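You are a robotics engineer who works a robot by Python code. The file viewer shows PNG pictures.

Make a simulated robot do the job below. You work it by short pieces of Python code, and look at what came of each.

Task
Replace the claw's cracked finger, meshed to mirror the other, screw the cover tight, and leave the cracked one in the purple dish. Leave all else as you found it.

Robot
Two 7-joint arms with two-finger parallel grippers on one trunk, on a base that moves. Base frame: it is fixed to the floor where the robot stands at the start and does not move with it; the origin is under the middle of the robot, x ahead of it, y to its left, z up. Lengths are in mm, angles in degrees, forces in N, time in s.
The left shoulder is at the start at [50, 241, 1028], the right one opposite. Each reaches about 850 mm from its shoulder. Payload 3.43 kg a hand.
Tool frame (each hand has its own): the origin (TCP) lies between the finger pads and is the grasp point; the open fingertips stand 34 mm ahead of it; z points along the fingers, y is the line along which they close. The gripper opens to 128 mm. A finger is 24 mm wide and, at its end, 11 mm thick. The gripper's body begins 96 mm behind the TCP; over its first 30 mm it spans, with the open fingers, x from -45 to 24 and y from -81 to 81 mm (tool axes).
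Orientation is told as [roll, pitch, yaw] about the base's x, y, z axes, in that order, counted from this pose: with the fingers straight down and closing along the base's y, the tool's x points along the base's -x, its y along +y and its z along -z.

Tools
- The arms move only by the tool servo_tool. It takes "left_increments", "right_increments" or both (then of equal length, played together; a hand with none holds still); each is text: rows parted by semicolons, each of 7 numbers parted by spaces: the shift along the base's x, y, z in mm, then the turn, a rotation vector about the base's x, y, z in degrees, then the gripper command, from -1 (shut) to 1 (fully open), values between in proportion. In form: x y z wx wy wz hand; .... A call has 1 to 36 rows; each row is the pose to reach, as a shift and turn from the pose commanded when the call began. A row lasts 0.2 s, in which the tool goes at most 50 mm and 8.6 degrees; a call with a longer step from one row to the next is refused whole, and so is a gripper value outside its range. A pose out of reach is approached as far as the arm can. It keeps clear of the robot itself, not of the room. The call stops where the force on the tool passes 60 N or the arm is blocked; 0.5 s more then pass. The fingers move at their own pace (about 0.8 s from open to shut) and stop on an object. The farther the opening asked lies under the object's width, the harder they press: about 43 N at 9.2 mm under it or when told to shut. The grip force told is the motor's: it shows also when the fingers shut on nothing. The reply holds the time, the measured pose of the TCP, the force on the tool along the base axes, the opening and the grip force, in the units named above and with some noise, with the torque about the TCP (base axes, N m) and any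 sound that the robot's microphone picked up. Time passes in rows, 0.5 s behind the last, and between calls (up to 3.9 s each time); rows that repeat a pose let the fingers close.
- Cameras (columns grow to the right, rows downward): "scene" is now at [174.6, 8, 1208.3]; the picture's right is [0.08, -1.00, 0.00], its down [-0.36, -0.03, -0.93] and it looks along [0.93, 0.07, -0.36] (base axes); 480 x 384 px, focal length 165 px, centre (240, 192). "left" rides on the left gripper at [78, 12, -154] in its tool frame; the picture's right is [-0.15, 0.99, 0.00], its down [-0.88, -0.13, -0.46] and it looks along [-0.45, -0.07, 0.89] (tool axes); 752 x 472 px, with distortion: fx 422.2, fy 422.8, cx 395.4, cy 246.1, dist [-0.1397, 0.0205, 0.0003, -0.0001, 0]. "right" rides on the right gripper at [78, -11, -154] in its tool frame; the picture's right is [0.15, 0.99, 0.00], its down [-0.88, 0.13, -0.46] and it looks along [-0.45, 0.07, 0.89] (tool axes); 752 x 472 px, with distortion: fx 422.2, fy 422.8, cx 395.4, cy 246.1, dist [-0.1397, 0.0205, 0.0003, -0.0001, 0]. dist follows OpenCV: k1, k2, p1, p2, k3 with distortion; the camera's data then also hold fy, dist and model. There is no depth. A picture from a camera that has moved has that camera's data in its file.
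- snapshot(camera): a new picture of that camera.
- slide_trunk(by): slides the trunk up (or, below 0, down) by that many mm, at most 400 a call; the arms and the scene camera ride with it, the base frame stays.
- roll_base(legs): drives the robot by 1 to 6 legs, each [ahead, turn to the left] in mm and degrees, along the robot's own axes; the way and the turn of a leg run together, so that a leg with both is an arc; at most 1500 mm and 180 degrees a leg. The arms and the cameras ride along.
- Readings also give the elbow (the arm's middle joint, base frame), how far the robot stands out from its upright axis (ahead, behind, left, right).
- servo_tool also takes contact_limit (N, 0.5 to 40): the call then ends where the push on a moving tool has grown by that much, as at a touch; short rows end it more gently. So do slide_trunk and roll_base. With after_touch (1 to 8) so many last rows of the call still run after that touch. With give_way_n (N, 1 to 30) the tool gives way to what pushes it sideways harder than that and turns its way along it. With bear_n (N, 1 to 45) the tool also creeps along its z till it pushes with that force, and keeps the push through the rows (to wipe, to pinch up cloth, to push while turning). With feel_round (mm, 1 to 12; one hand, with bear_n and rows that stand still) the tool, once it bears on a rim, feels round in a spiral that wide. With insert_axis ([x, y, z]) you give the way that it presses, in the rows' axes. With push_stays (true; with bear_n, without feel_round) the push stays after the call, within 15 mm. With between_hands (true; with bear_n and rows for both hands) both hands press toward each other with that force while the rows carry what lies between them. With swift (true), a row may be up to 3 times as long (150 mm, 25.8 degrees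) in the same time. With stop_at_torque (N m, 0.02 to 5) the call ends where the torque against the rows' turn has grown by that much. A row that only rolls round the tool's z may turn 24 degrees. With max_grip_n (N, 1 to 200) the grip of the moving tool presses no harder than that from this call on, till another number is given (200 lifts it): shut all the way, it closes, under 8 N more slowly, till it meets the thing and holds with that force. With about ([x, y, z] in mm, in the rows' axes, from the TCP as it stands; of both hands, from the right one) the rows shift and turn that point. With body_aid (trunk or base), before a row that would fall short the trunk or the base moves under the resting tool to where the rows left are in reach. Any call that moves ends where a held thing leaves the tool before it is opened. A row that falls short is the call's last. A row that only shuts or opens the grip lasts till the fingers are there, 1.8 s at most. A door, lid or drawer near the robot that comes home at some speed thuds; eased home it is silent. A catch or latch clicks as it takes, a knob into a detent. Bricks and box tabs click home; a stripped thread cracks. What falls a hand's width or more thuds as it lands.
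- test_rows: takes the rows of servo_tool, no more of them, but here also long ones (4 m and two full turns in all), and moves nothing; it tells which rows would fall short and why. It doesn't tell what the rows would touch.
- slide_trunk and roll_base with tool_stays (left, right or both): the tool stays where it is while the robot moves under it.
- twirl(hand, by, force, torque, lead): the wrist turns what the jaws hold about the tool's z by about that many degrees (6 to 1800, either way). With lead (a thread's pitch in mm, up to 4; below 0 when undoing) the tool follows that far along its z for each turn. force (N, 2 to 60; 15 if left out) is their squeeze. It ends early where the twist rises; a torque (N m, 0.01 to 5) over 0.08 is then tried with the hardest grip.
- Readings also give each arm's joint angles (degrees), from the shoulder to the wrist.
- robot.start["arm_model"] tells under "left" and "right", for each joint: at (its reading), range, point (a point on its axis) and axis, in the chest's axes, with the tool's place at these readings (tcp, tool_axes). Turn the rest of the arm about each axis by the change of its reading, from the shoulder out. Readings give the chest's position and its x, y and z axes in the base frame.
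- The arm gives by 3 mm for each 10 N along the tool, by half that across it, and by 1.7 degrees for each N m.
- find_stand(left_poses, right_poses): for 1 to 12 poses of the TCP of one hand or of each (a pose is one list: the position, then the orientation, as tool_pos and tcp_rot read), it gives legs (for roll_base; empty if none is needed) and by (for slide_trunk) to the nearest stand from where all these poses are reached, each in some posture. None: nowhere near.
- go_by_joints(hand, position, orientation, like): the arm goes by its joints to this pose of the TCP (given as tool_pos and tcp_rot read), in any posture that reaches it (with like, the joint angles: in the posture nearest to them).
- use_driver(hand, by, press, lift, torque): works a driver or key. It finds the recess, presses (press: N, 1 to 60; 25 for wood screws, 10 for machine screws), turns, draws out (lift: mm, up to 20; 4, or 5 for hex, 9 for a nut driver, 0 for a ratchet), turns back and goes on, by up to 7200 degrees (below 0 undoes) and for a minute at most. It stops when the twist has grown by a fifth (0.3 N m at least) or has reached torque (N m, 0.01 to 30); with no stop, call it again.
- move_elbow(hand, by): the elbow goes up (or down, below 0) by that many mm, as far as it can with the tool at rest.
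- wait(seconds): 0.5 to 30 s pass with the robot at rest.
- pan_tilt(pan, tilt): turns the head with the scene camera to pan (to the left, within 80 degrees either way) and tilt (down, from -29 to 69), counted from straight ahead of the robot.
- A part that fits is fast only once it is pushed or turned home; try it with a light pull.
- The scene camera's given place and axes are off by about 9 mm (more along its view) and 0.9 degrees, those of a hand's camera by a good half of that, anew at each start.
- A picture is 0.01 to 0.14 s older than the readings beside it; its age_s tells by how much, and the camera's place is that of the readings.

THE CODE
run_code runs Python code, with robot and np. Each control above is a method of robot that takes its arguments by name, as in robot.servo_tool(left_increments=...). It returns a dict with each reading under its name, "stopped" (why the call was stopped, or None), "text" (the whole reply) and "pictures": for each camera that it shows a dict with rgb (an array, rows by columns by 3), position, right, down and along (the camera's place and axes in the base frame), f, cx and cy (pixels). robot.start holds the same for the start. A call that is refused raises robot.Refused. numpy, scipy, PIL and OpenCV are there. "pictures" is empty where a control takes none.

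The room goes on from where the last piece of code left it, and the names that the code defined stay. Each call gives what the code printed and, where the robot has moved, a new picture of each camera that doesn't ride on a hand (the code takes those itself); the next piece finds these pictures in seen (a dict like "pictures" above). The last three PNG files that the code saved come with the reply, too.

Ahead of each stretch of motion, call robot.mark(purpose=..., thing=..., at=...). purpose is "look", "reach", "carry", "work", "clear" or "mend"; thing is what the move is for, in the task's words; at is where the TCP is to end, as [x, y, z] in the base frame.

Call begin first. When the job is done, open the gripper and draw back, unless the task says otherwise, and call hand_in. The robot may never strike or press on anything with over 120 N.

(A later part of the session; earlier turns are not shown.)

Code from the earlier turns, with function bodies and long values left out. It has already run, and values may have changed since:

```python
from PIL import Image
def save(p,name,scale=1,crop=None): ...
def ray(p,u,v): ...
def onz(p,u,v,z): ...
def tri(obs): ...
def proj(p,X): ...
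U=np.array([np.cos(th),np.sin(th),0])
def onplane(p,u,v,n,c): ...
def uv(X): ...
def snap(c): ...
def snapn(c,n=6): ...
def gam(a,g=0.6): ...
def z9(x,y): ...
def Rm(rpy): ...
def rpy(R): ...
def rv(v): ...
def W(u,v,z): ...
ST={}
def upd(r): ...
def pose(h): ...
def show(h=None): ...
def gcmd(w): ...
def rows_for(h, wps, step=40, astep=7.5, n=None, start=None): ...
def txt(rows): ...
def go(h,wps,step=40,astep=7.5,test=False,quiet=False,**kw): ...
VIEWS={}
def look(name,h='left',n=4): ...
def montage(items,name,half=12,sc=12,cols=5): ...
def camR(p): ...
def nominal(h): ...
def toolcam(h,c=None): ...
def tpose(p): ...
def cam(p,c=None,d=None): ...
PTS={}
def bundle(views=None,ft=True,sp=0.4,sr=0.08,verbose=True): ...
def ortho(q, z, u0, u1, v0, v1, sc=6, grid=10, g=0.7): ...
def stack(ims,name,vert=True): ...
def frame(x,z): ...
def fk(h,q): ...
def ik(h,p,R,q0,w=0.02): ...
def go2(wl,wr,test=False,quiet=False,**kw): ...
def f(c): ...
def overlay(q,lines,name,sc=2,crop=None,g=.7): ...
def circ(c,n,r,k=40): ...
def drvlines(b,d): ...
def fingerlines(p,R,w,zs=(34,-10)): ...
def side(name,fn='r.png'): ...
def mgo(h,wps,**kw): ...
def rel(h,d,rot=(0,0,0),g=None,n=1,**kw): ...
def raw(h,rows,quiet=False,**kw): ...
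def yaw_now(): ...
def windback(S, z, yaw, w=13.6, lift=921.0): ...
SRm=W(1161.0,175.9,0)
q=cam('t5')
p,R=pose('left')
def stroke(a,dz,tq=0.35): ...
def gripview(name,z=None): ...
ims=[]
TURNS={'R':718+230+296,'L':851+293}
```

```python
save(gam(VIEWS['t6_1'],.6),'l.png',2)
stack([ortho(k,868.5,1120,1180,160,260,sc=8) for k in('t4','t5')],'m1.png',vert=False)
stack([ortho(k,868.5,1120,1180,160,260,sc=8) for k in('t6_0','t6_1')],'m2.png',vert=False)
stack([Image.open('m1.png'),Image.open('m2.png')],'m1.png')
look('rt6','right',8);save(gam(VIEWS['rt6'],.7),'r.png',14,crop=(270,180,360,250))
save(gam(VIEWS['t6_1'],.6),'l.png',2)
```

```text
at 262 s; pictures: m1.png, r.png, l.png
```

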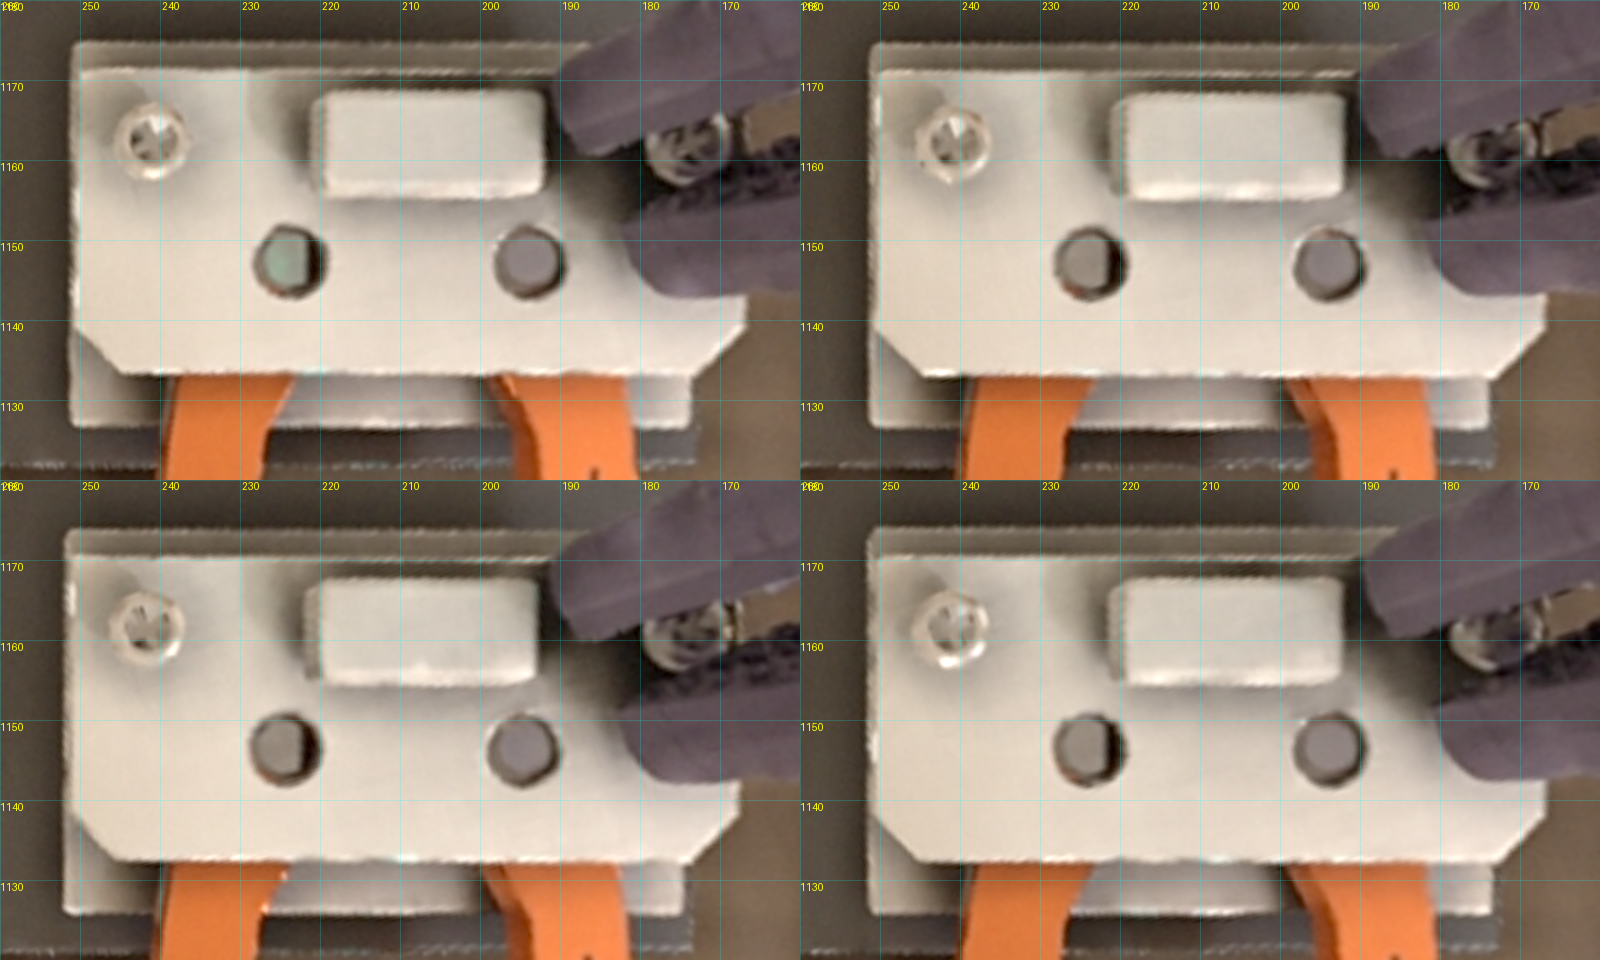

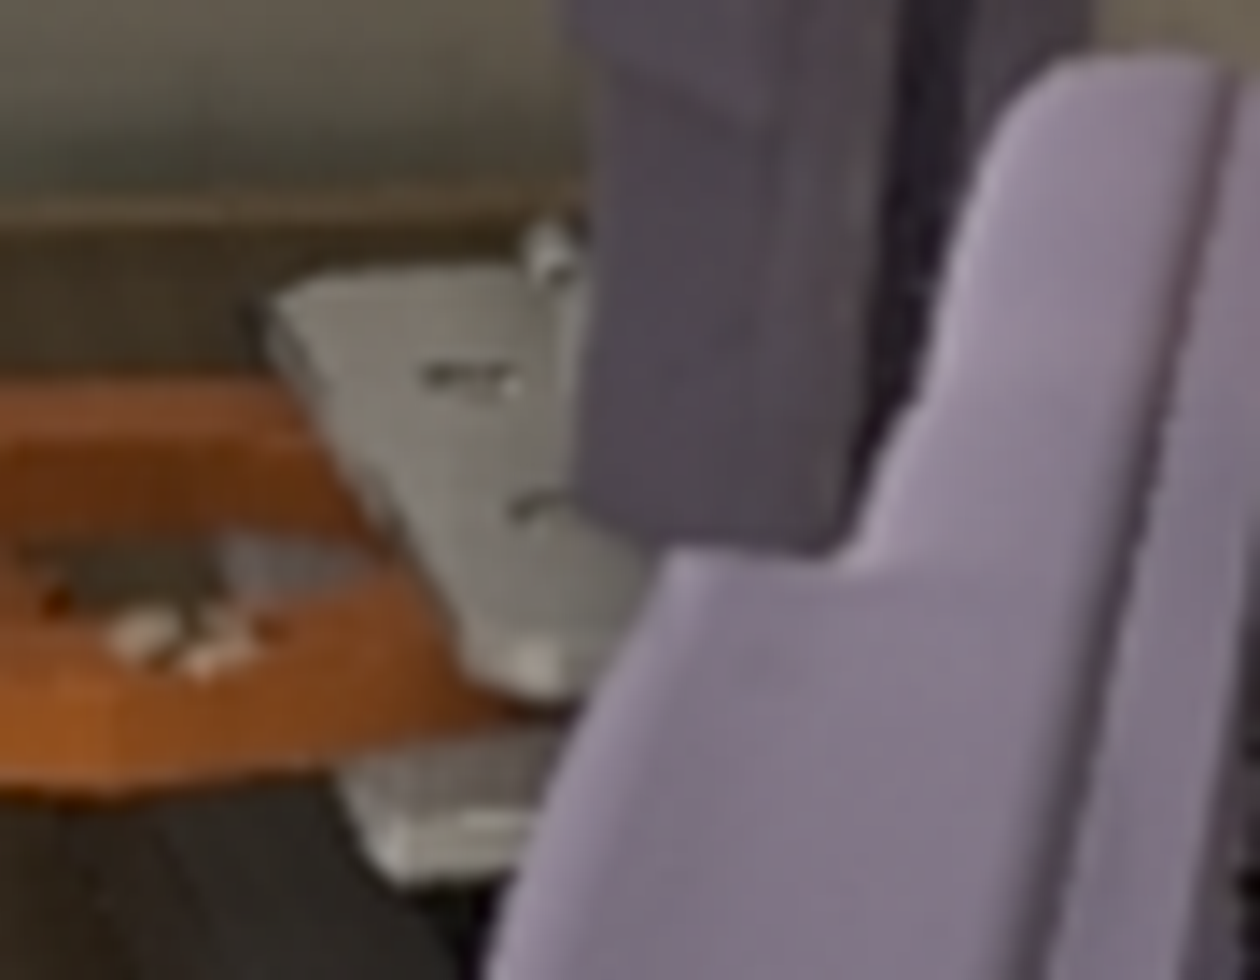

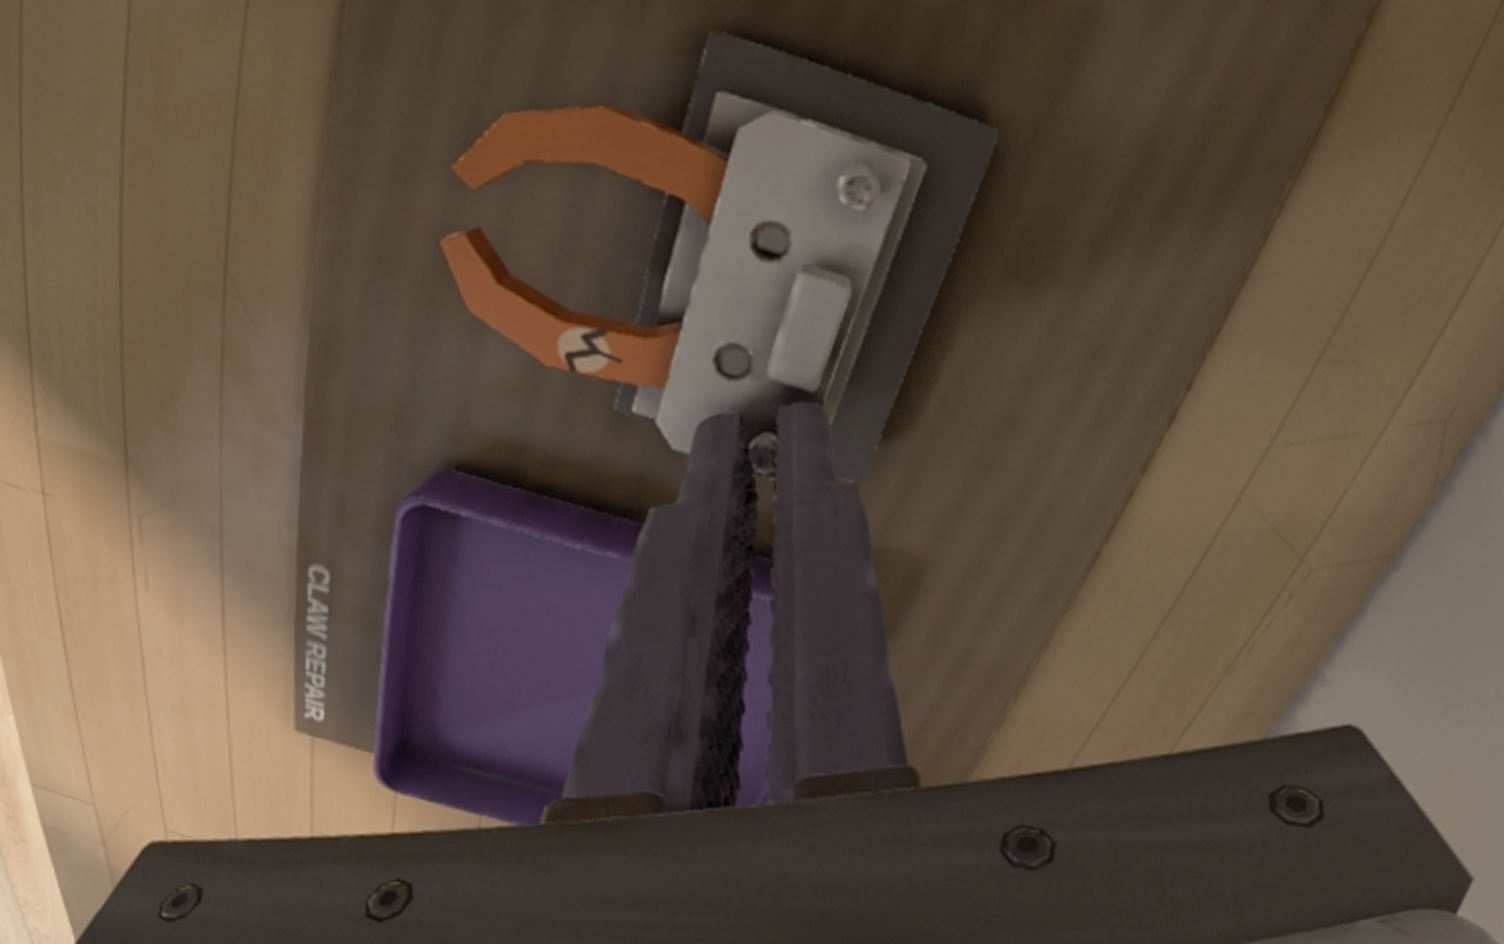

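```python
ims=[]
for k in range(3):
    if not windback(SRm,903.7+TURNS['R']/450,-7): break
    rise=stroke(296,3.0);TURNS['R']+=296;ims.append(gripview('t7_%d'%k))
    if ST['stopped'] or rise>1.7 or ST['left_ft_force'][2]>-1.2: break
stack(ims,'l.png',vert=False);print(TURNS)
```

```text
above [ -1.81   1.2  922.7 ] None
down [ -0.14  -0.21 909.9 ] tool err [-0.13  0.21 -0.  ] None [-0.3, -0.8, 0.1]
stroke: rise 2.3 [1161.11  176.12  912.2 ] [0.0, 0.1, -71.4] F [-0.4, -0.3, 0.5] T [0.01, 0.0, -0.01] w 7.9 23.2 None []
{'R': 2132, 'L': 1144}
at 272 s; pictures: scene, l.png
```

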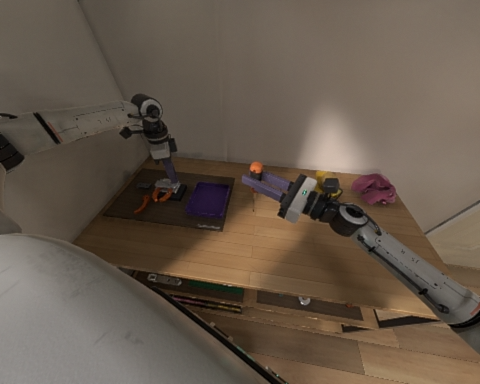

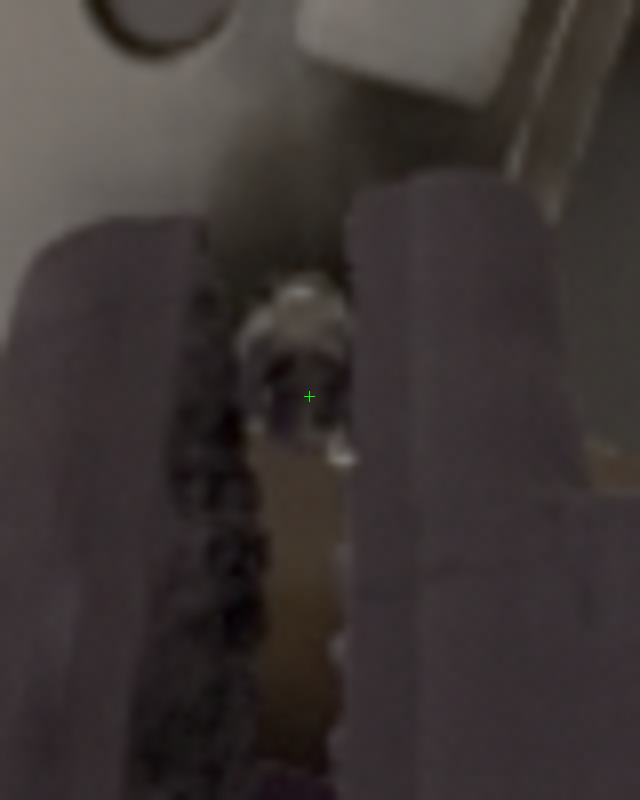

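```python
SLm=W(1160.8,241.6,0);g=gcmd(13.6)
robot.mark(purpose='reach',thing='cover screw',at=list(SLm+[0,0,906.5]))
p,R=pose('left');d=SLm-p;d[2]=0;a=-7-yaw_now()
rows=[[0,0,-2,0,0,0,-1],[0,0,-2,0,0,0,g],[0,0,12,0,0,0,g]]
rows+=[list(d*(i+1)/4+[0,0,14])+[0,0,-8*(i+1),g] for i in range(4)]
n=12;rows+=[list(d+[0,0,14])+[0,0,-32+(a+32)*(i+1)/n,g] for i in range(n)]
raw('left',rows)
look('u0');q=cam('u0');overlay(q,[[SLm+[0,0,875]],[SRm+[0,0,877]],[PTS['pL']],[PTS['pR']]],'l.png',8,crop=(230,150,430,270),g=.6)
look('ru0','right',8);save(gam(VIEWS['ru0'],.7),'r.png',14,crop=(270,180,360,250))
```

```text
left pos [1181.2, 102.9, 925.8] uv [1160.71  242.03  925.8 ] rot [0.0, 0.5, -7.0] F [0.2, -0.1, -0.2] T [0.04, 0.0, 0.01] w 14.0 g 0.0 
   J [71.4, 83.1, -73.9, 83.8, -91.7, 87.9, -157.5] elbow uv [ 878.08  336.94 1176.4 ]
stopped None clock 276.4 chest [555.2, -195.8, 1188.4]
  > left joints allow a turn about the tool's z of: [10.0, -330.0]
  > stops so far: 1
at 276 s; pictures: scene, l.png, r.png
```

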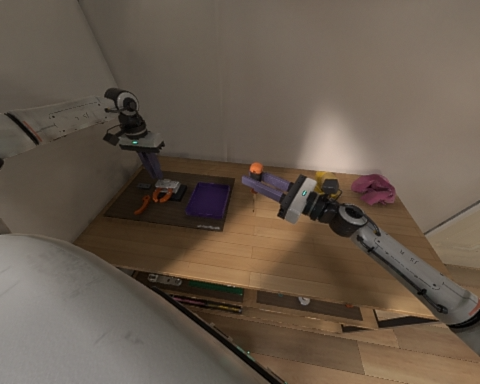

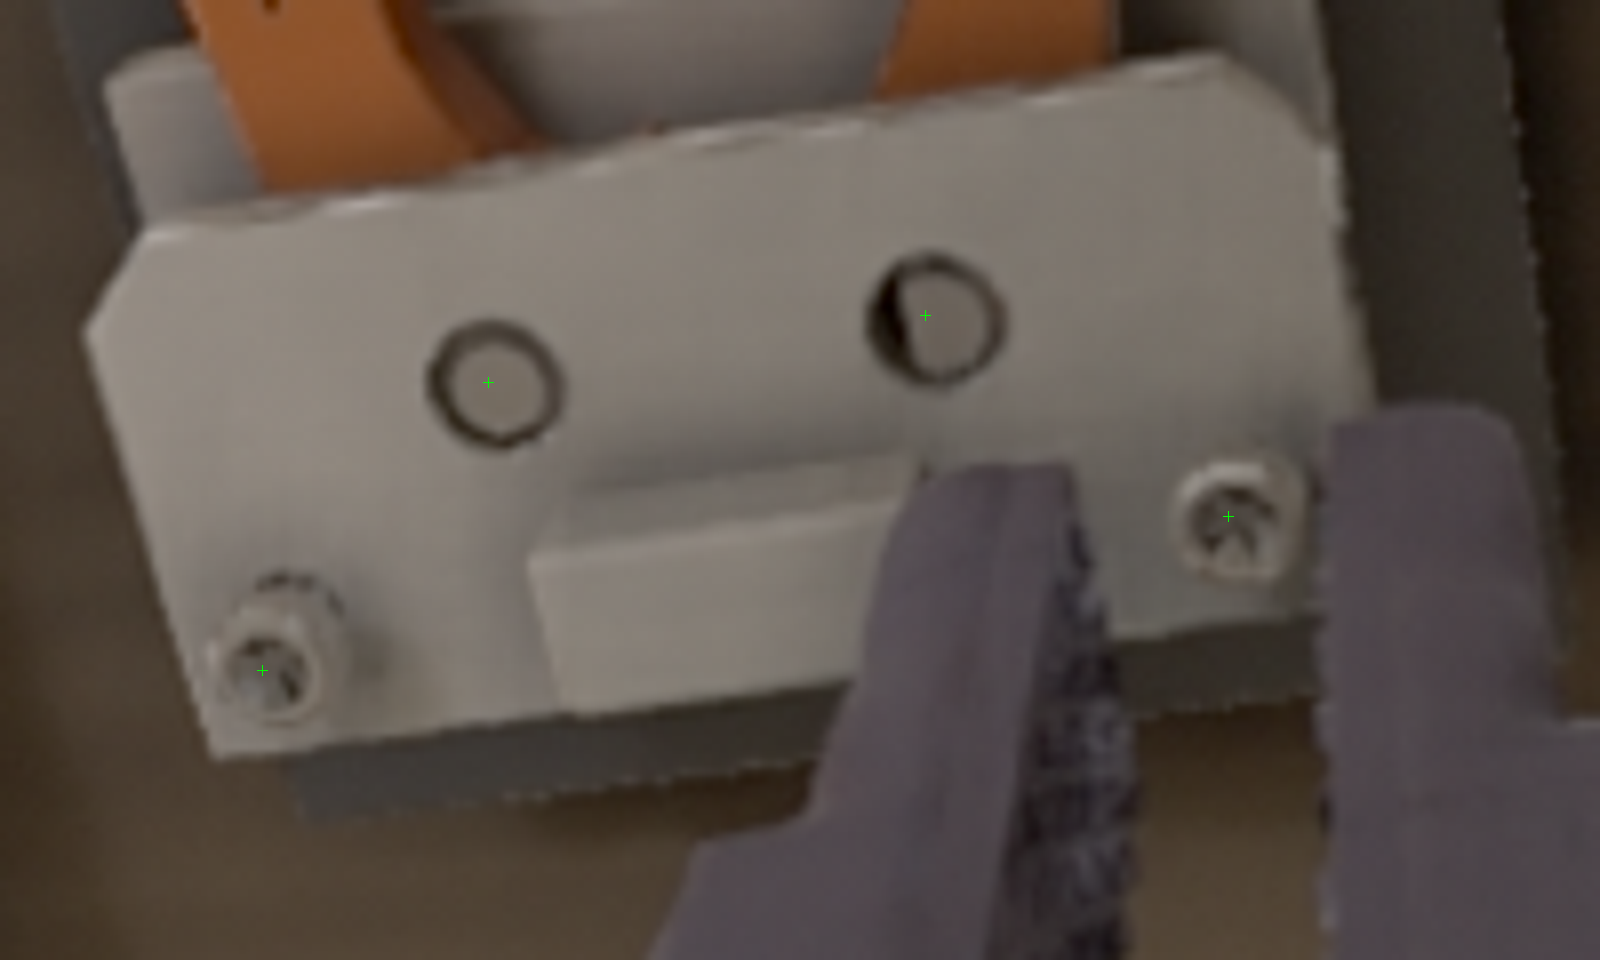

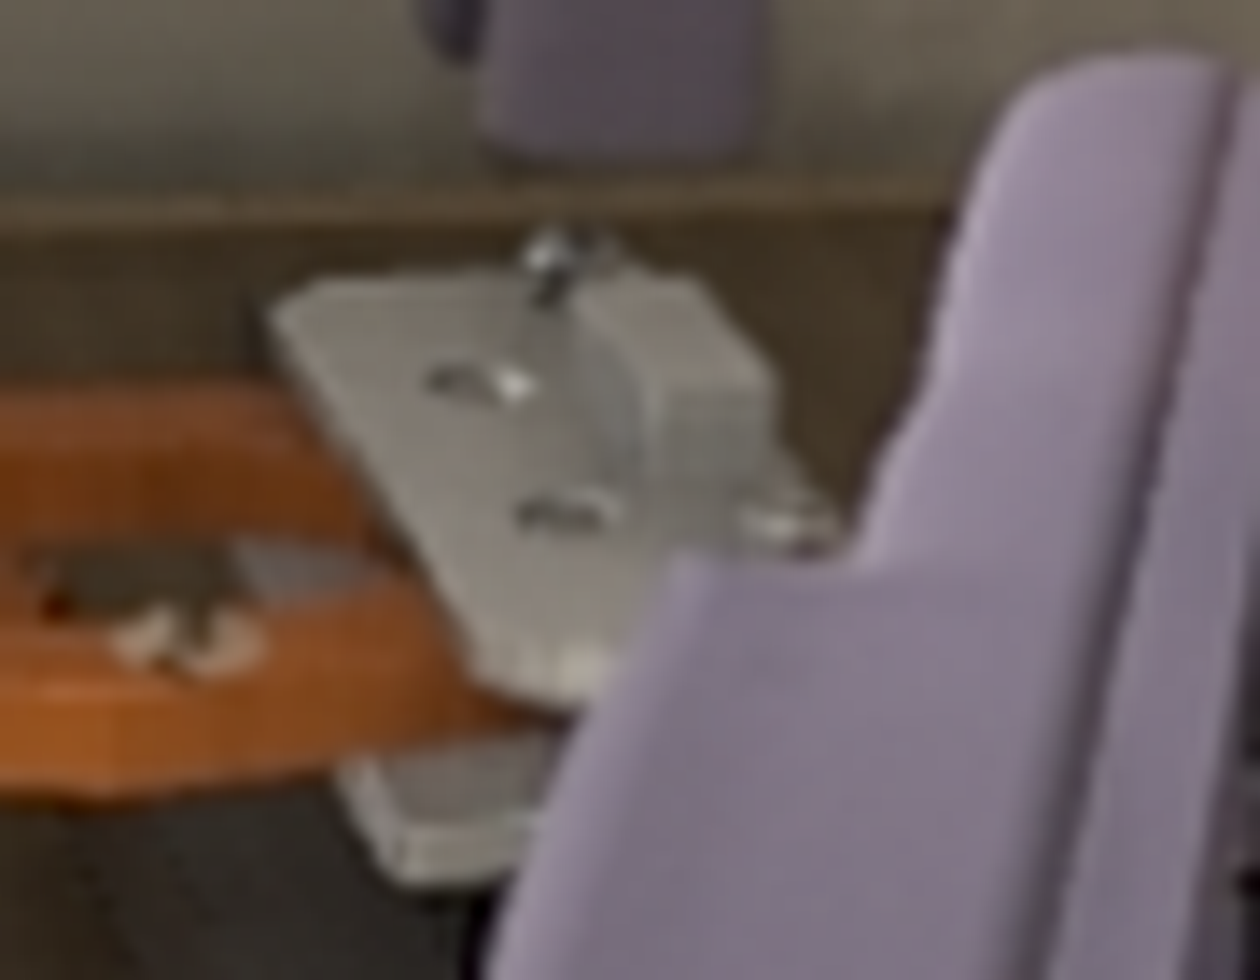

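```python
def descend(S,z,w=13.6,k=0.6,lim=4):
    p,R=pose('left');g=gcmd(w);d=(S-p)*k;d[2]=z-p[2]
    raw('left',[list(d*[1,1,k])+[0,0,0,g] for k in(.25,.5,.75,1)],contact_limit=lim,quiet=True)
    p,R=pose('left');print('down',uv(p-S),'tool err',R.T@((S-p)*[1,1,0]),ST['stopped'],ST['left_ft_force'])
    return not ST['stopped']
SLm=W(1160.9,241.9,0)
robot.mark(purpose='work',thing='cover screw',at=list(SLm+[0,0,908]))
ims=[]
for k in range(4):
    z=903.2+TURNS['L']/450
    if not (descend(SLm,z) if k==0 else windback(SLm,z,-7)): break
    pull=3.0 if k>=2 else 0.7
    rise=stroke(296,pull);TURNS['L']+=296;ims.append(gripview('u1_%d'%k))
    if ST['stopped'] or (k>=2 and (rise>1.7 or ST['left_ft_force'][2]>-1.2)): break
stack(ims,'l.png',vert=False);print(TURNS)
```

```text
down [  0.7   -0.56 905.1 ] tool err [0.7  0.56 0.01] None [0.2, 0.6, 0.1]
stroke: rise 0.6 [1161.05  241.67  905.7 ] [0.1, 0.4, -70.9] F [0.5, -0.5, -0.2] T [0.0, 0.01, 0.03] w 8.1 17.7 None []
above [  0.53   0.02 924.3 ] None
down [ -0.38  -0.79 904.7 ] tool err [-0.38  0.8  -0.01] None [0.7, -0.4, -0.4]
stroke: rise 0.3 [1160.34  240.88  905.  ] [-0.2, 0.3, -70.7] F [0.4, -0.5, 1.4] T [0.01, -0.01, 0.01] w 8.1 16.6 None []
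above [ -0.61  -0.62 922.8 ] None
down [ -0.31  -1.39 906.2 ] tool err [-0.3   1.39 -0.01] None [-0.4, -0.8, -0.2]
stroke: rise 2.6 [1160.87  242.36  908.8 ] [0.0, 0.4, -71.1] F [-0.7, 0.3, -0.3] T [-0.03, -0.06, -0.01] w 7.6 29.3 None []
{'R': 2132, 'L': 2032}
at 300 s; pictures: scene, l.png
```

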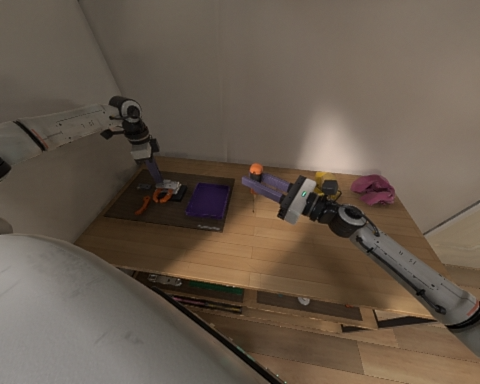

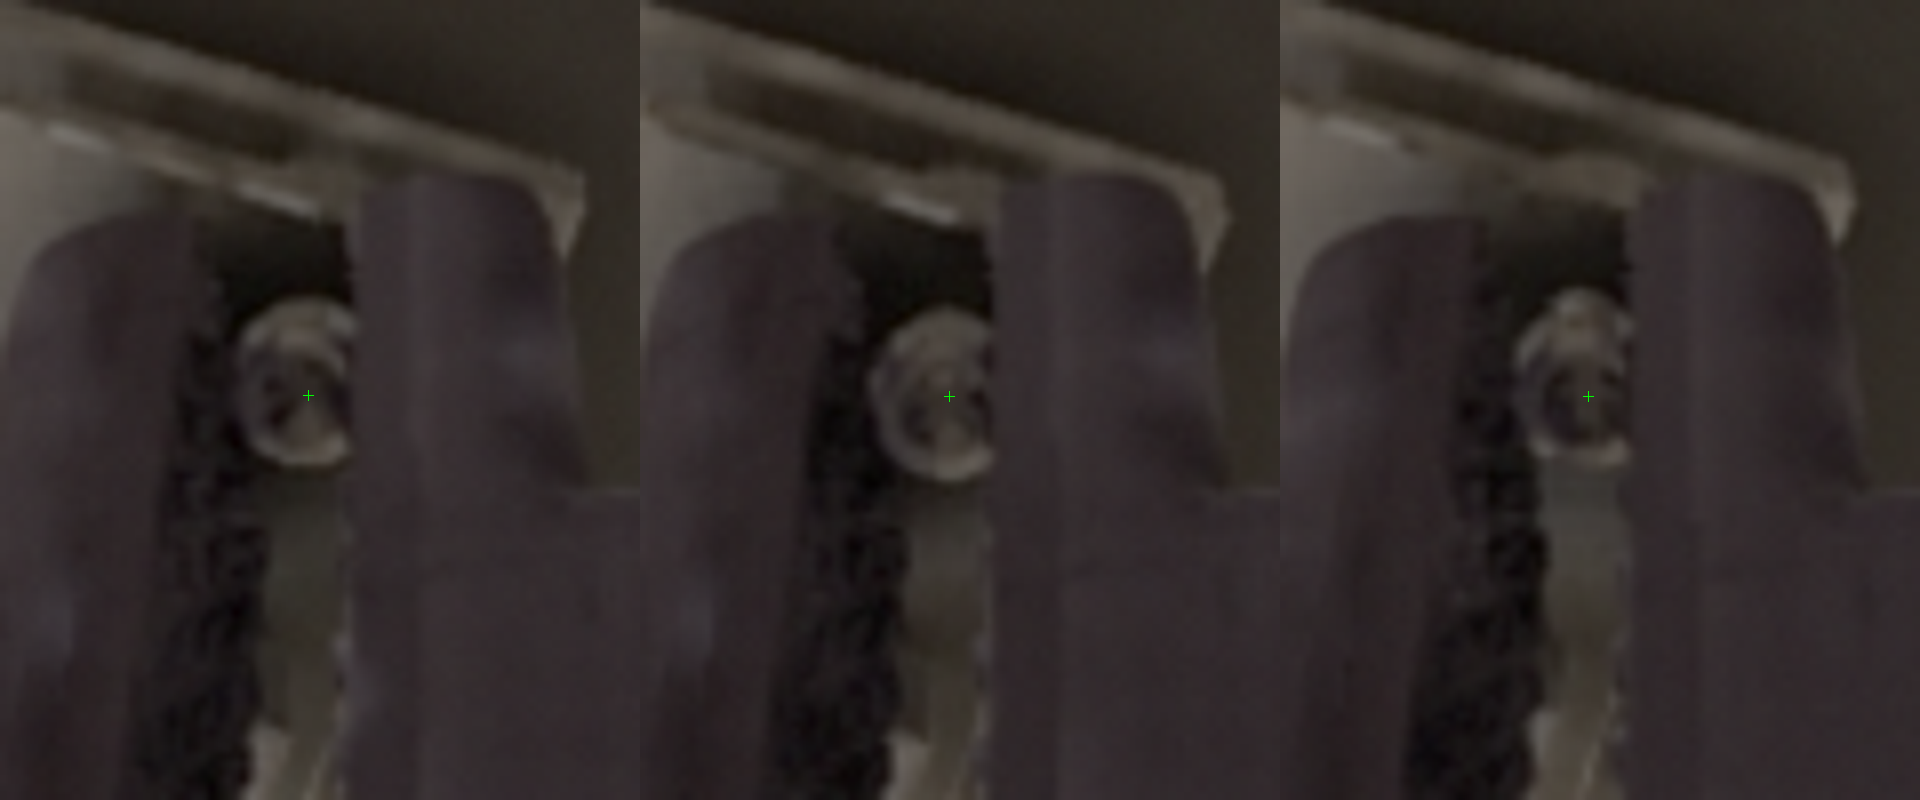

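```python
TAB=W(1160.8,208.8,0)
robot.mark(purpose='reach',thing='cover',at=list(TAB+[0,0,906]))
p,R=pose('left');d=TAB-p;d[2]=0;a=263.2-yaw_now();g=gcmd(13.6);g2=gcmd(22)
rows=[[0,0,-2,0,0,0,-1],[0,0,-2,0,0,0,g],[0,0,13,0,0,-6,g],list(d*.5+[0,0,16])+[0,0,-13,g2],list(d*.9+[0,0,15])+[0,0,-20,g2],list(d+[0,0,12])+[0,0,a,g2]]
raw('left',rows)
look('c0')
descend(TAB,906.3,w=22)
look('c1');overlay('c1',[[PTS['pL']],[PTS['cBL']]],'l.png',5,crop=(250,100,480,330),g=.6)
```

```text
left pos [1177.7, 69.8, 923.1] uv [1161.15  208.75  923.1 ] rot [-0.1, 0.5, -97.2] F [-0.7, -0.4, 0.1] T [0.02, 0.0, 0.0] w 22.1 g 0.0 
   J [62.3, 80.2, -63.7, 87.4, -94.9, 89.1, 118.2] elbow uv [ 891.51  331.59 1167.8 ]
stopped None clock 302.0 chest [554.4, -194.8, 1190.3]
  > left joints allow a turn about the tool's z of: [290.0, -50.0]
  > stops so far: 1
down [ -0.94  -0.2  905.  ] tool err [0.2  0.94 0.  ] None [0.7, 0.7, 0.6]
at 303 s; pictures: scene, l.png
```

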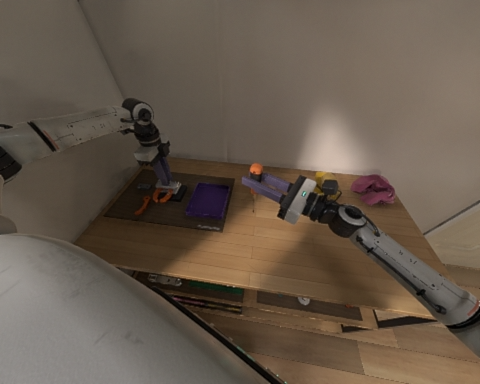

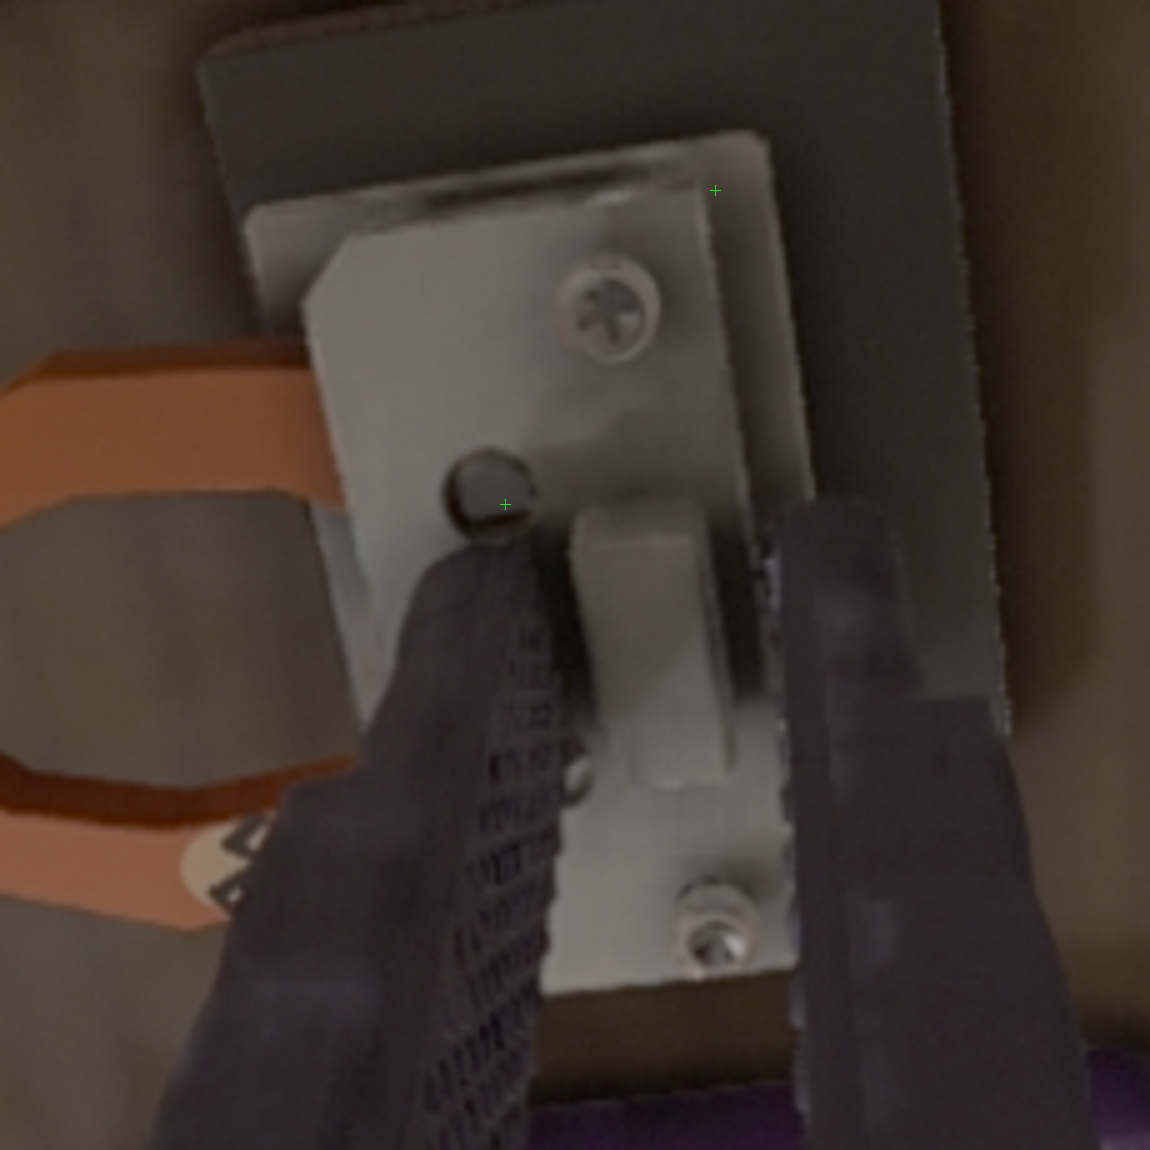

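```python
raw('left',[[0,0,0,0,0,0,-1]],max_grip_n=25);look('c2');COV_PICK=pose('left')
PARK=W(1243,208.8,0)
robot.mark(purpose='carry',thing='cover',at=list(PARK+[0,0,845]))
raw('left',[[0,0,z,0,0,0,-1] for z in(2,4.5,7,10,14,18,22)],contact_limit=7)
look('c3');overlay('c3',[],'l.png',5,crop=(250,100,480,330),g=.6)
look('rc3','right',8);save(gam(VIEWS['rc3'],.7),'r.png',12,crop=(240,160,360,250))
stack([ortho(k,820,1100,1230,140,280,sc=5) for k in('a4','t6_1')],'m1.png',vert=False)
```

```text
left pos [1177.1, 68.7, 903.8] uv [1160.69  207.59  903.8 ] rot [0.0, 0.4, -96.9] F [0.2, -0.1, -0.2] T [0.03, 0.05, 0.01] w 11.2 g 21.4 
   J [60.4, 79.9, -64.4, 87.1, -95.1, 86.3, 118.3] elbow uv [ 887.02  336.29 1163.7 ]
stopped None clock 304.5 chest [554.5, -194.8, 1190.3]
  > left_mean force: [-0.17, -0.07, 0.07]
  > right_mean force: [0.03, -0.11, 0.0]
  > left joints allow a turn about the tool's z of: [290.0, -50.0]
  > stops so far: 1
left pos [1176.9, 68.7, 926.6] uv [1160.49  207.57  926.6 ] rot [0.0, 0.4, -97.0] F [-0.3, 0.2, -1.4] T [0.0, -0.01, -0.01] w 11.1 g 21.7 
   J [62.4, 80.3, -62.9, 87.6, -94.8, 89.8, 118.4] elbow uv [ 887.78  331.65 1164.2 ]
stopped None clock 306.4 chest [554.5, -194.8, 1190.3]
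  > left joints allow a turn about the tool's z of: [290.0, -50.0]
  > stops so far: 1
at 306 s; pictures: scene, l.png, r.png, m1.png
```

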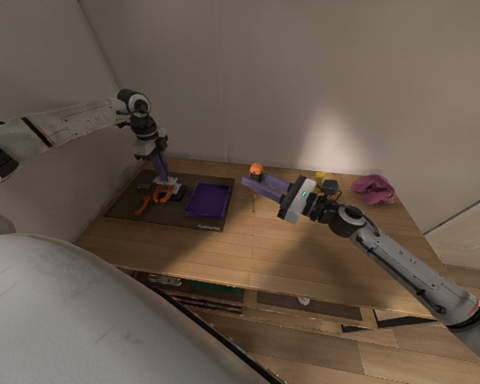

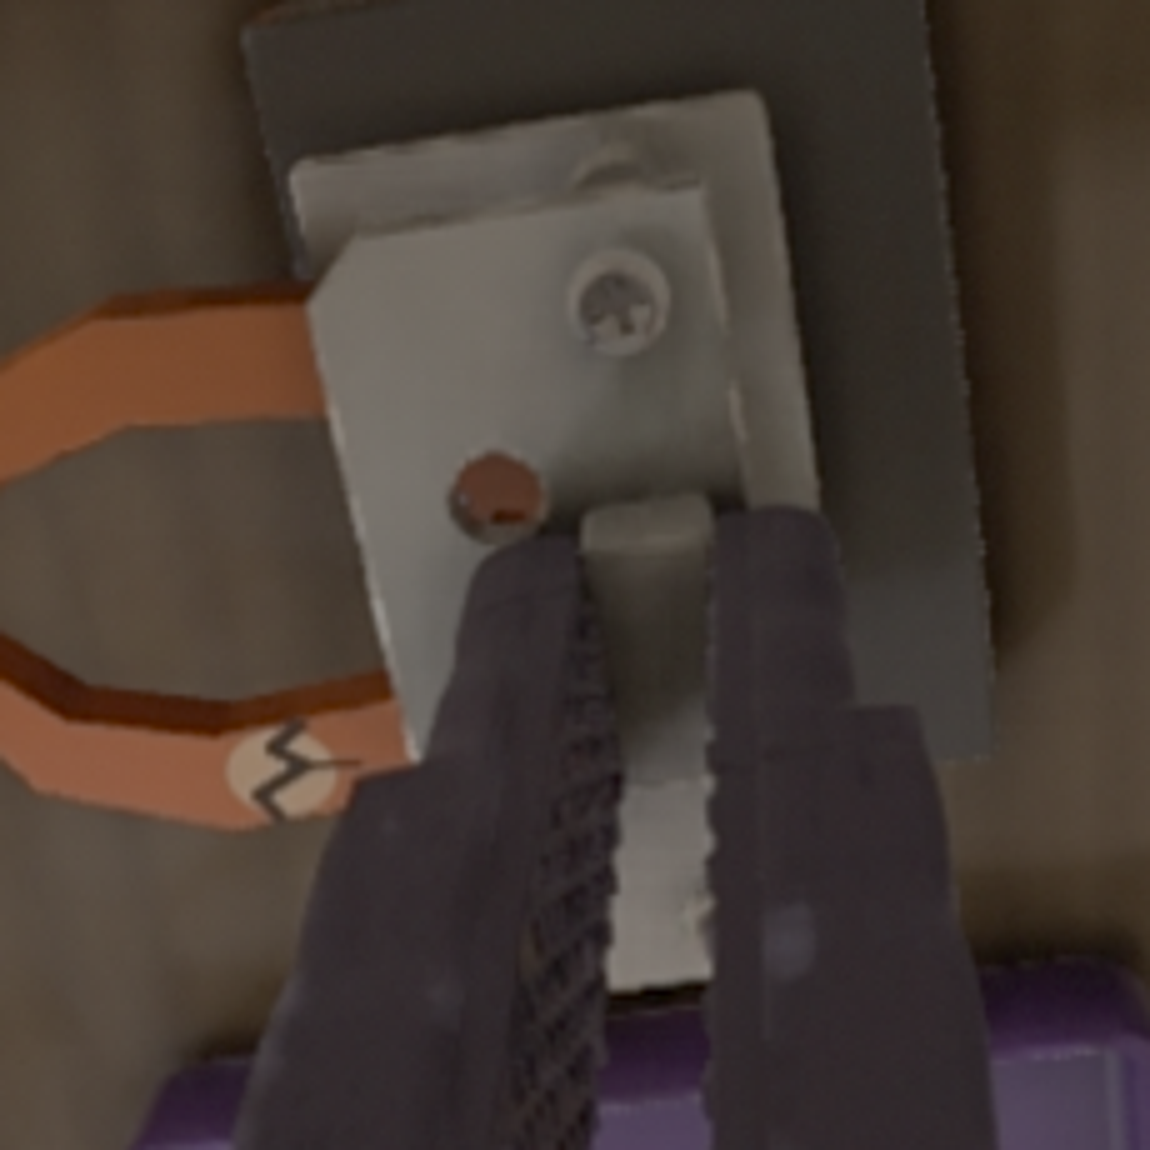

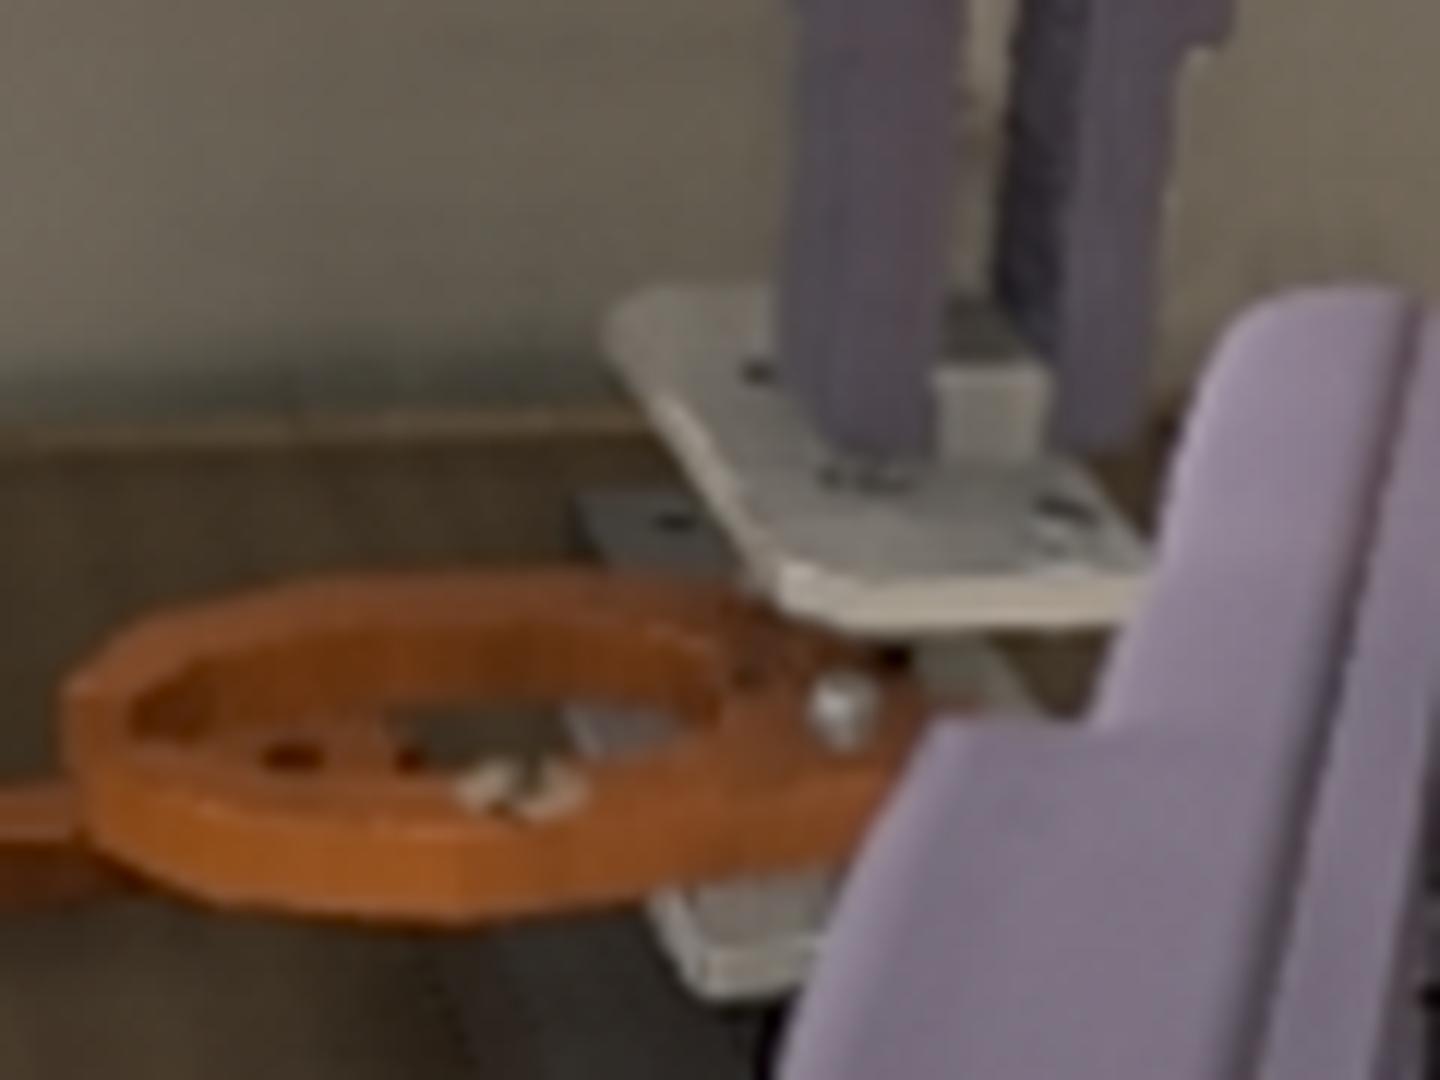

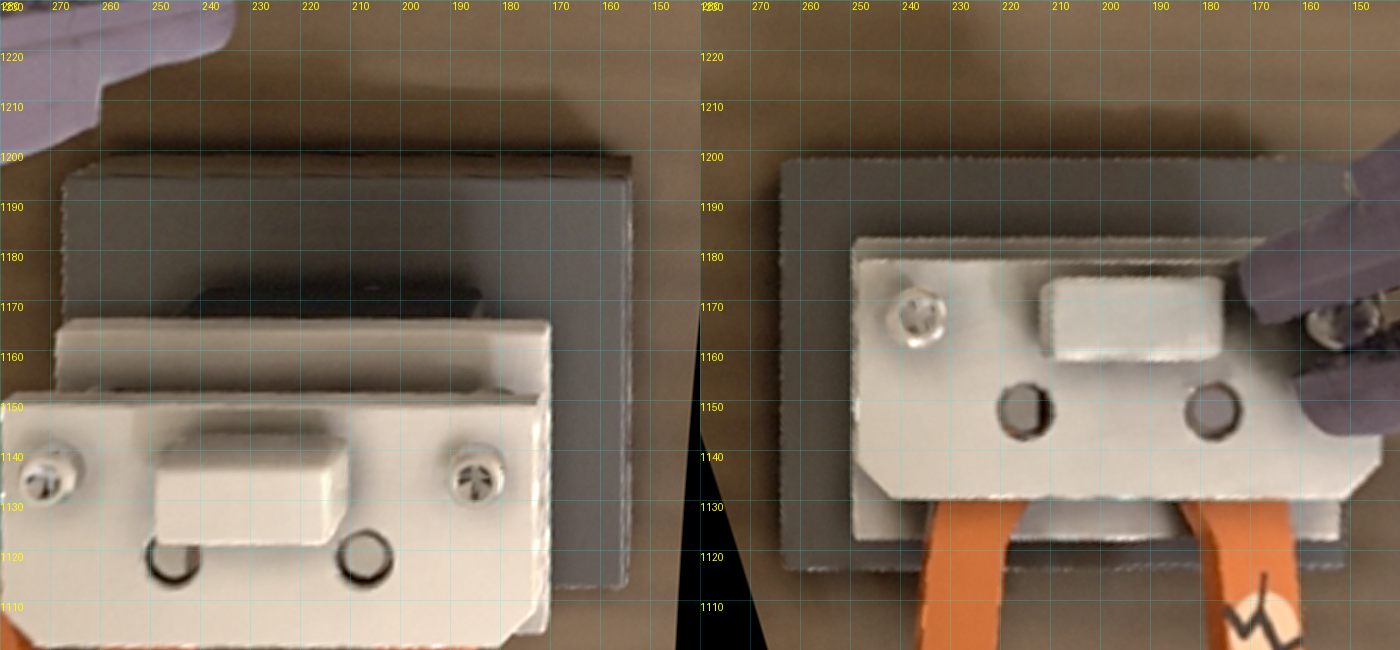

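```python
PARK=W(1240,208.5,0);RC=Rm([0,0,263.1]);p,R=pose('left')
mgo('left',[(p+W(25,0,2),R,-1,1),(p+W(55,0,-3),RC,-1,1),(PARK+W(-5,0,905),RC,-1,1),(PARK+[0,0,880],RC,-1,1),(PARK+[0,0,859],RC,-1,1)],quiet=True)
print(uv(pose('left')[0]))
raw('left',[[0,0,-z,0,0,0,-1] for z in(4,7,9,10.5,12,13.5,15,16.5,18,19.5,21)],contact_limit=3)
look('c4');overlay('c4',[],'l.png',2,g=.6)
```

```text
[1239.93  209.39  859.3 ]
left pos [1256.4, 62.0, 848.8] uv [1240.22  210.33  848.8 ] rot [-0.2, 0.0, -96.9] F [0.6, 0.0, 1.0] T [0.05, 0.0, -0.02] w 11.1 g 24.9 
   J [61.7, 61.6, -63.6, 56.4, -101.4, 83.9, 104.5] elbow uv [ 945.68  264.94 1121.5 ]
stopped stopped in row 7 (left hand): the force on the tool changed by as much as was asked; the commanded pose now lies on the row's line, as far along as the tool got clock 309.9 chest [554.4, -194.9, 1190.2]
  > left joints allow a turn about the tool's z of: [270.0, -70.0]
  > stops so far: 1
  > stopped in row 7 (left hand): the force on the tool changed by as much as was asked; the commanded pose now lies on the row's line, as far along as the tool got
at 310 s; pictures: scene, l.png
```

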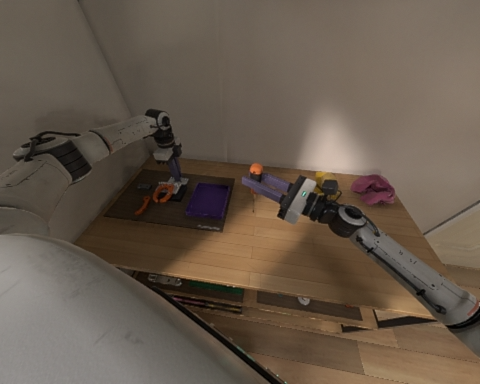

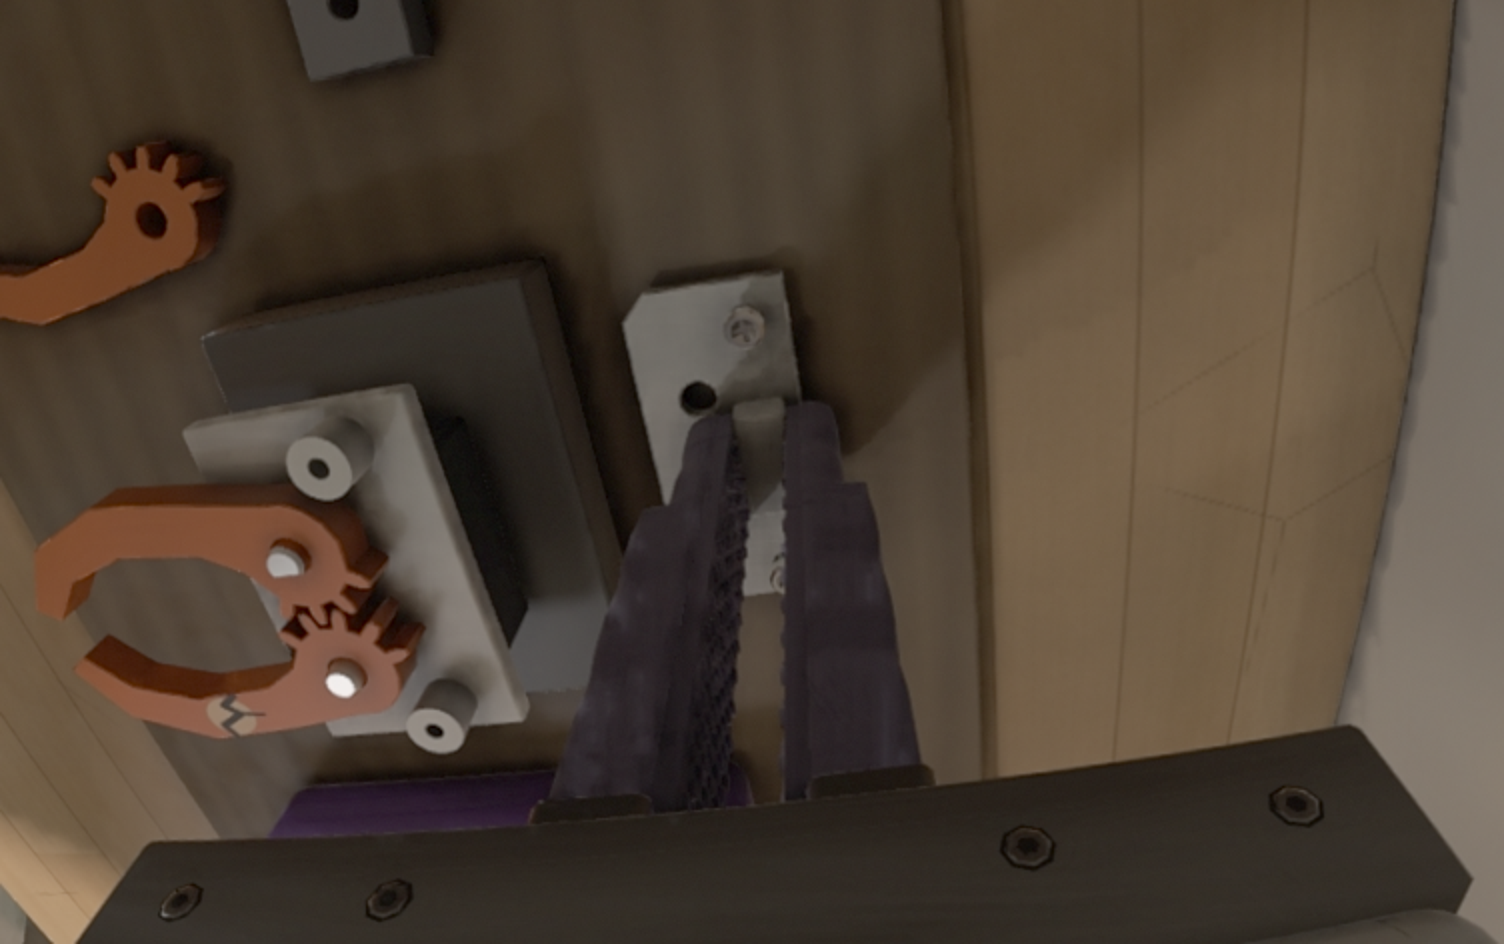

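```python
stack([overlay(k,[],None,8,crop=(335,125,415,305),g=.6) for k in('c2','c3','c4')],'l.png',vert=False)
q=cam('c4');print(uv(tri([(q,543/2,258/2),(cam('t6_1'),997/2,130/2)])[0]))
# stand's bottom edge vs top edge
print(uv(onplane(q,521/2,281/2,U,1197.5)),uv(onplane(q,543/2,258/2,U,1197.5)))
```

```text
[1198.28  264.3   814.21]
[1197.5   263.79  830.56] [1197.5   264.71  812.43]
at 310 s; pictures: l.png
```

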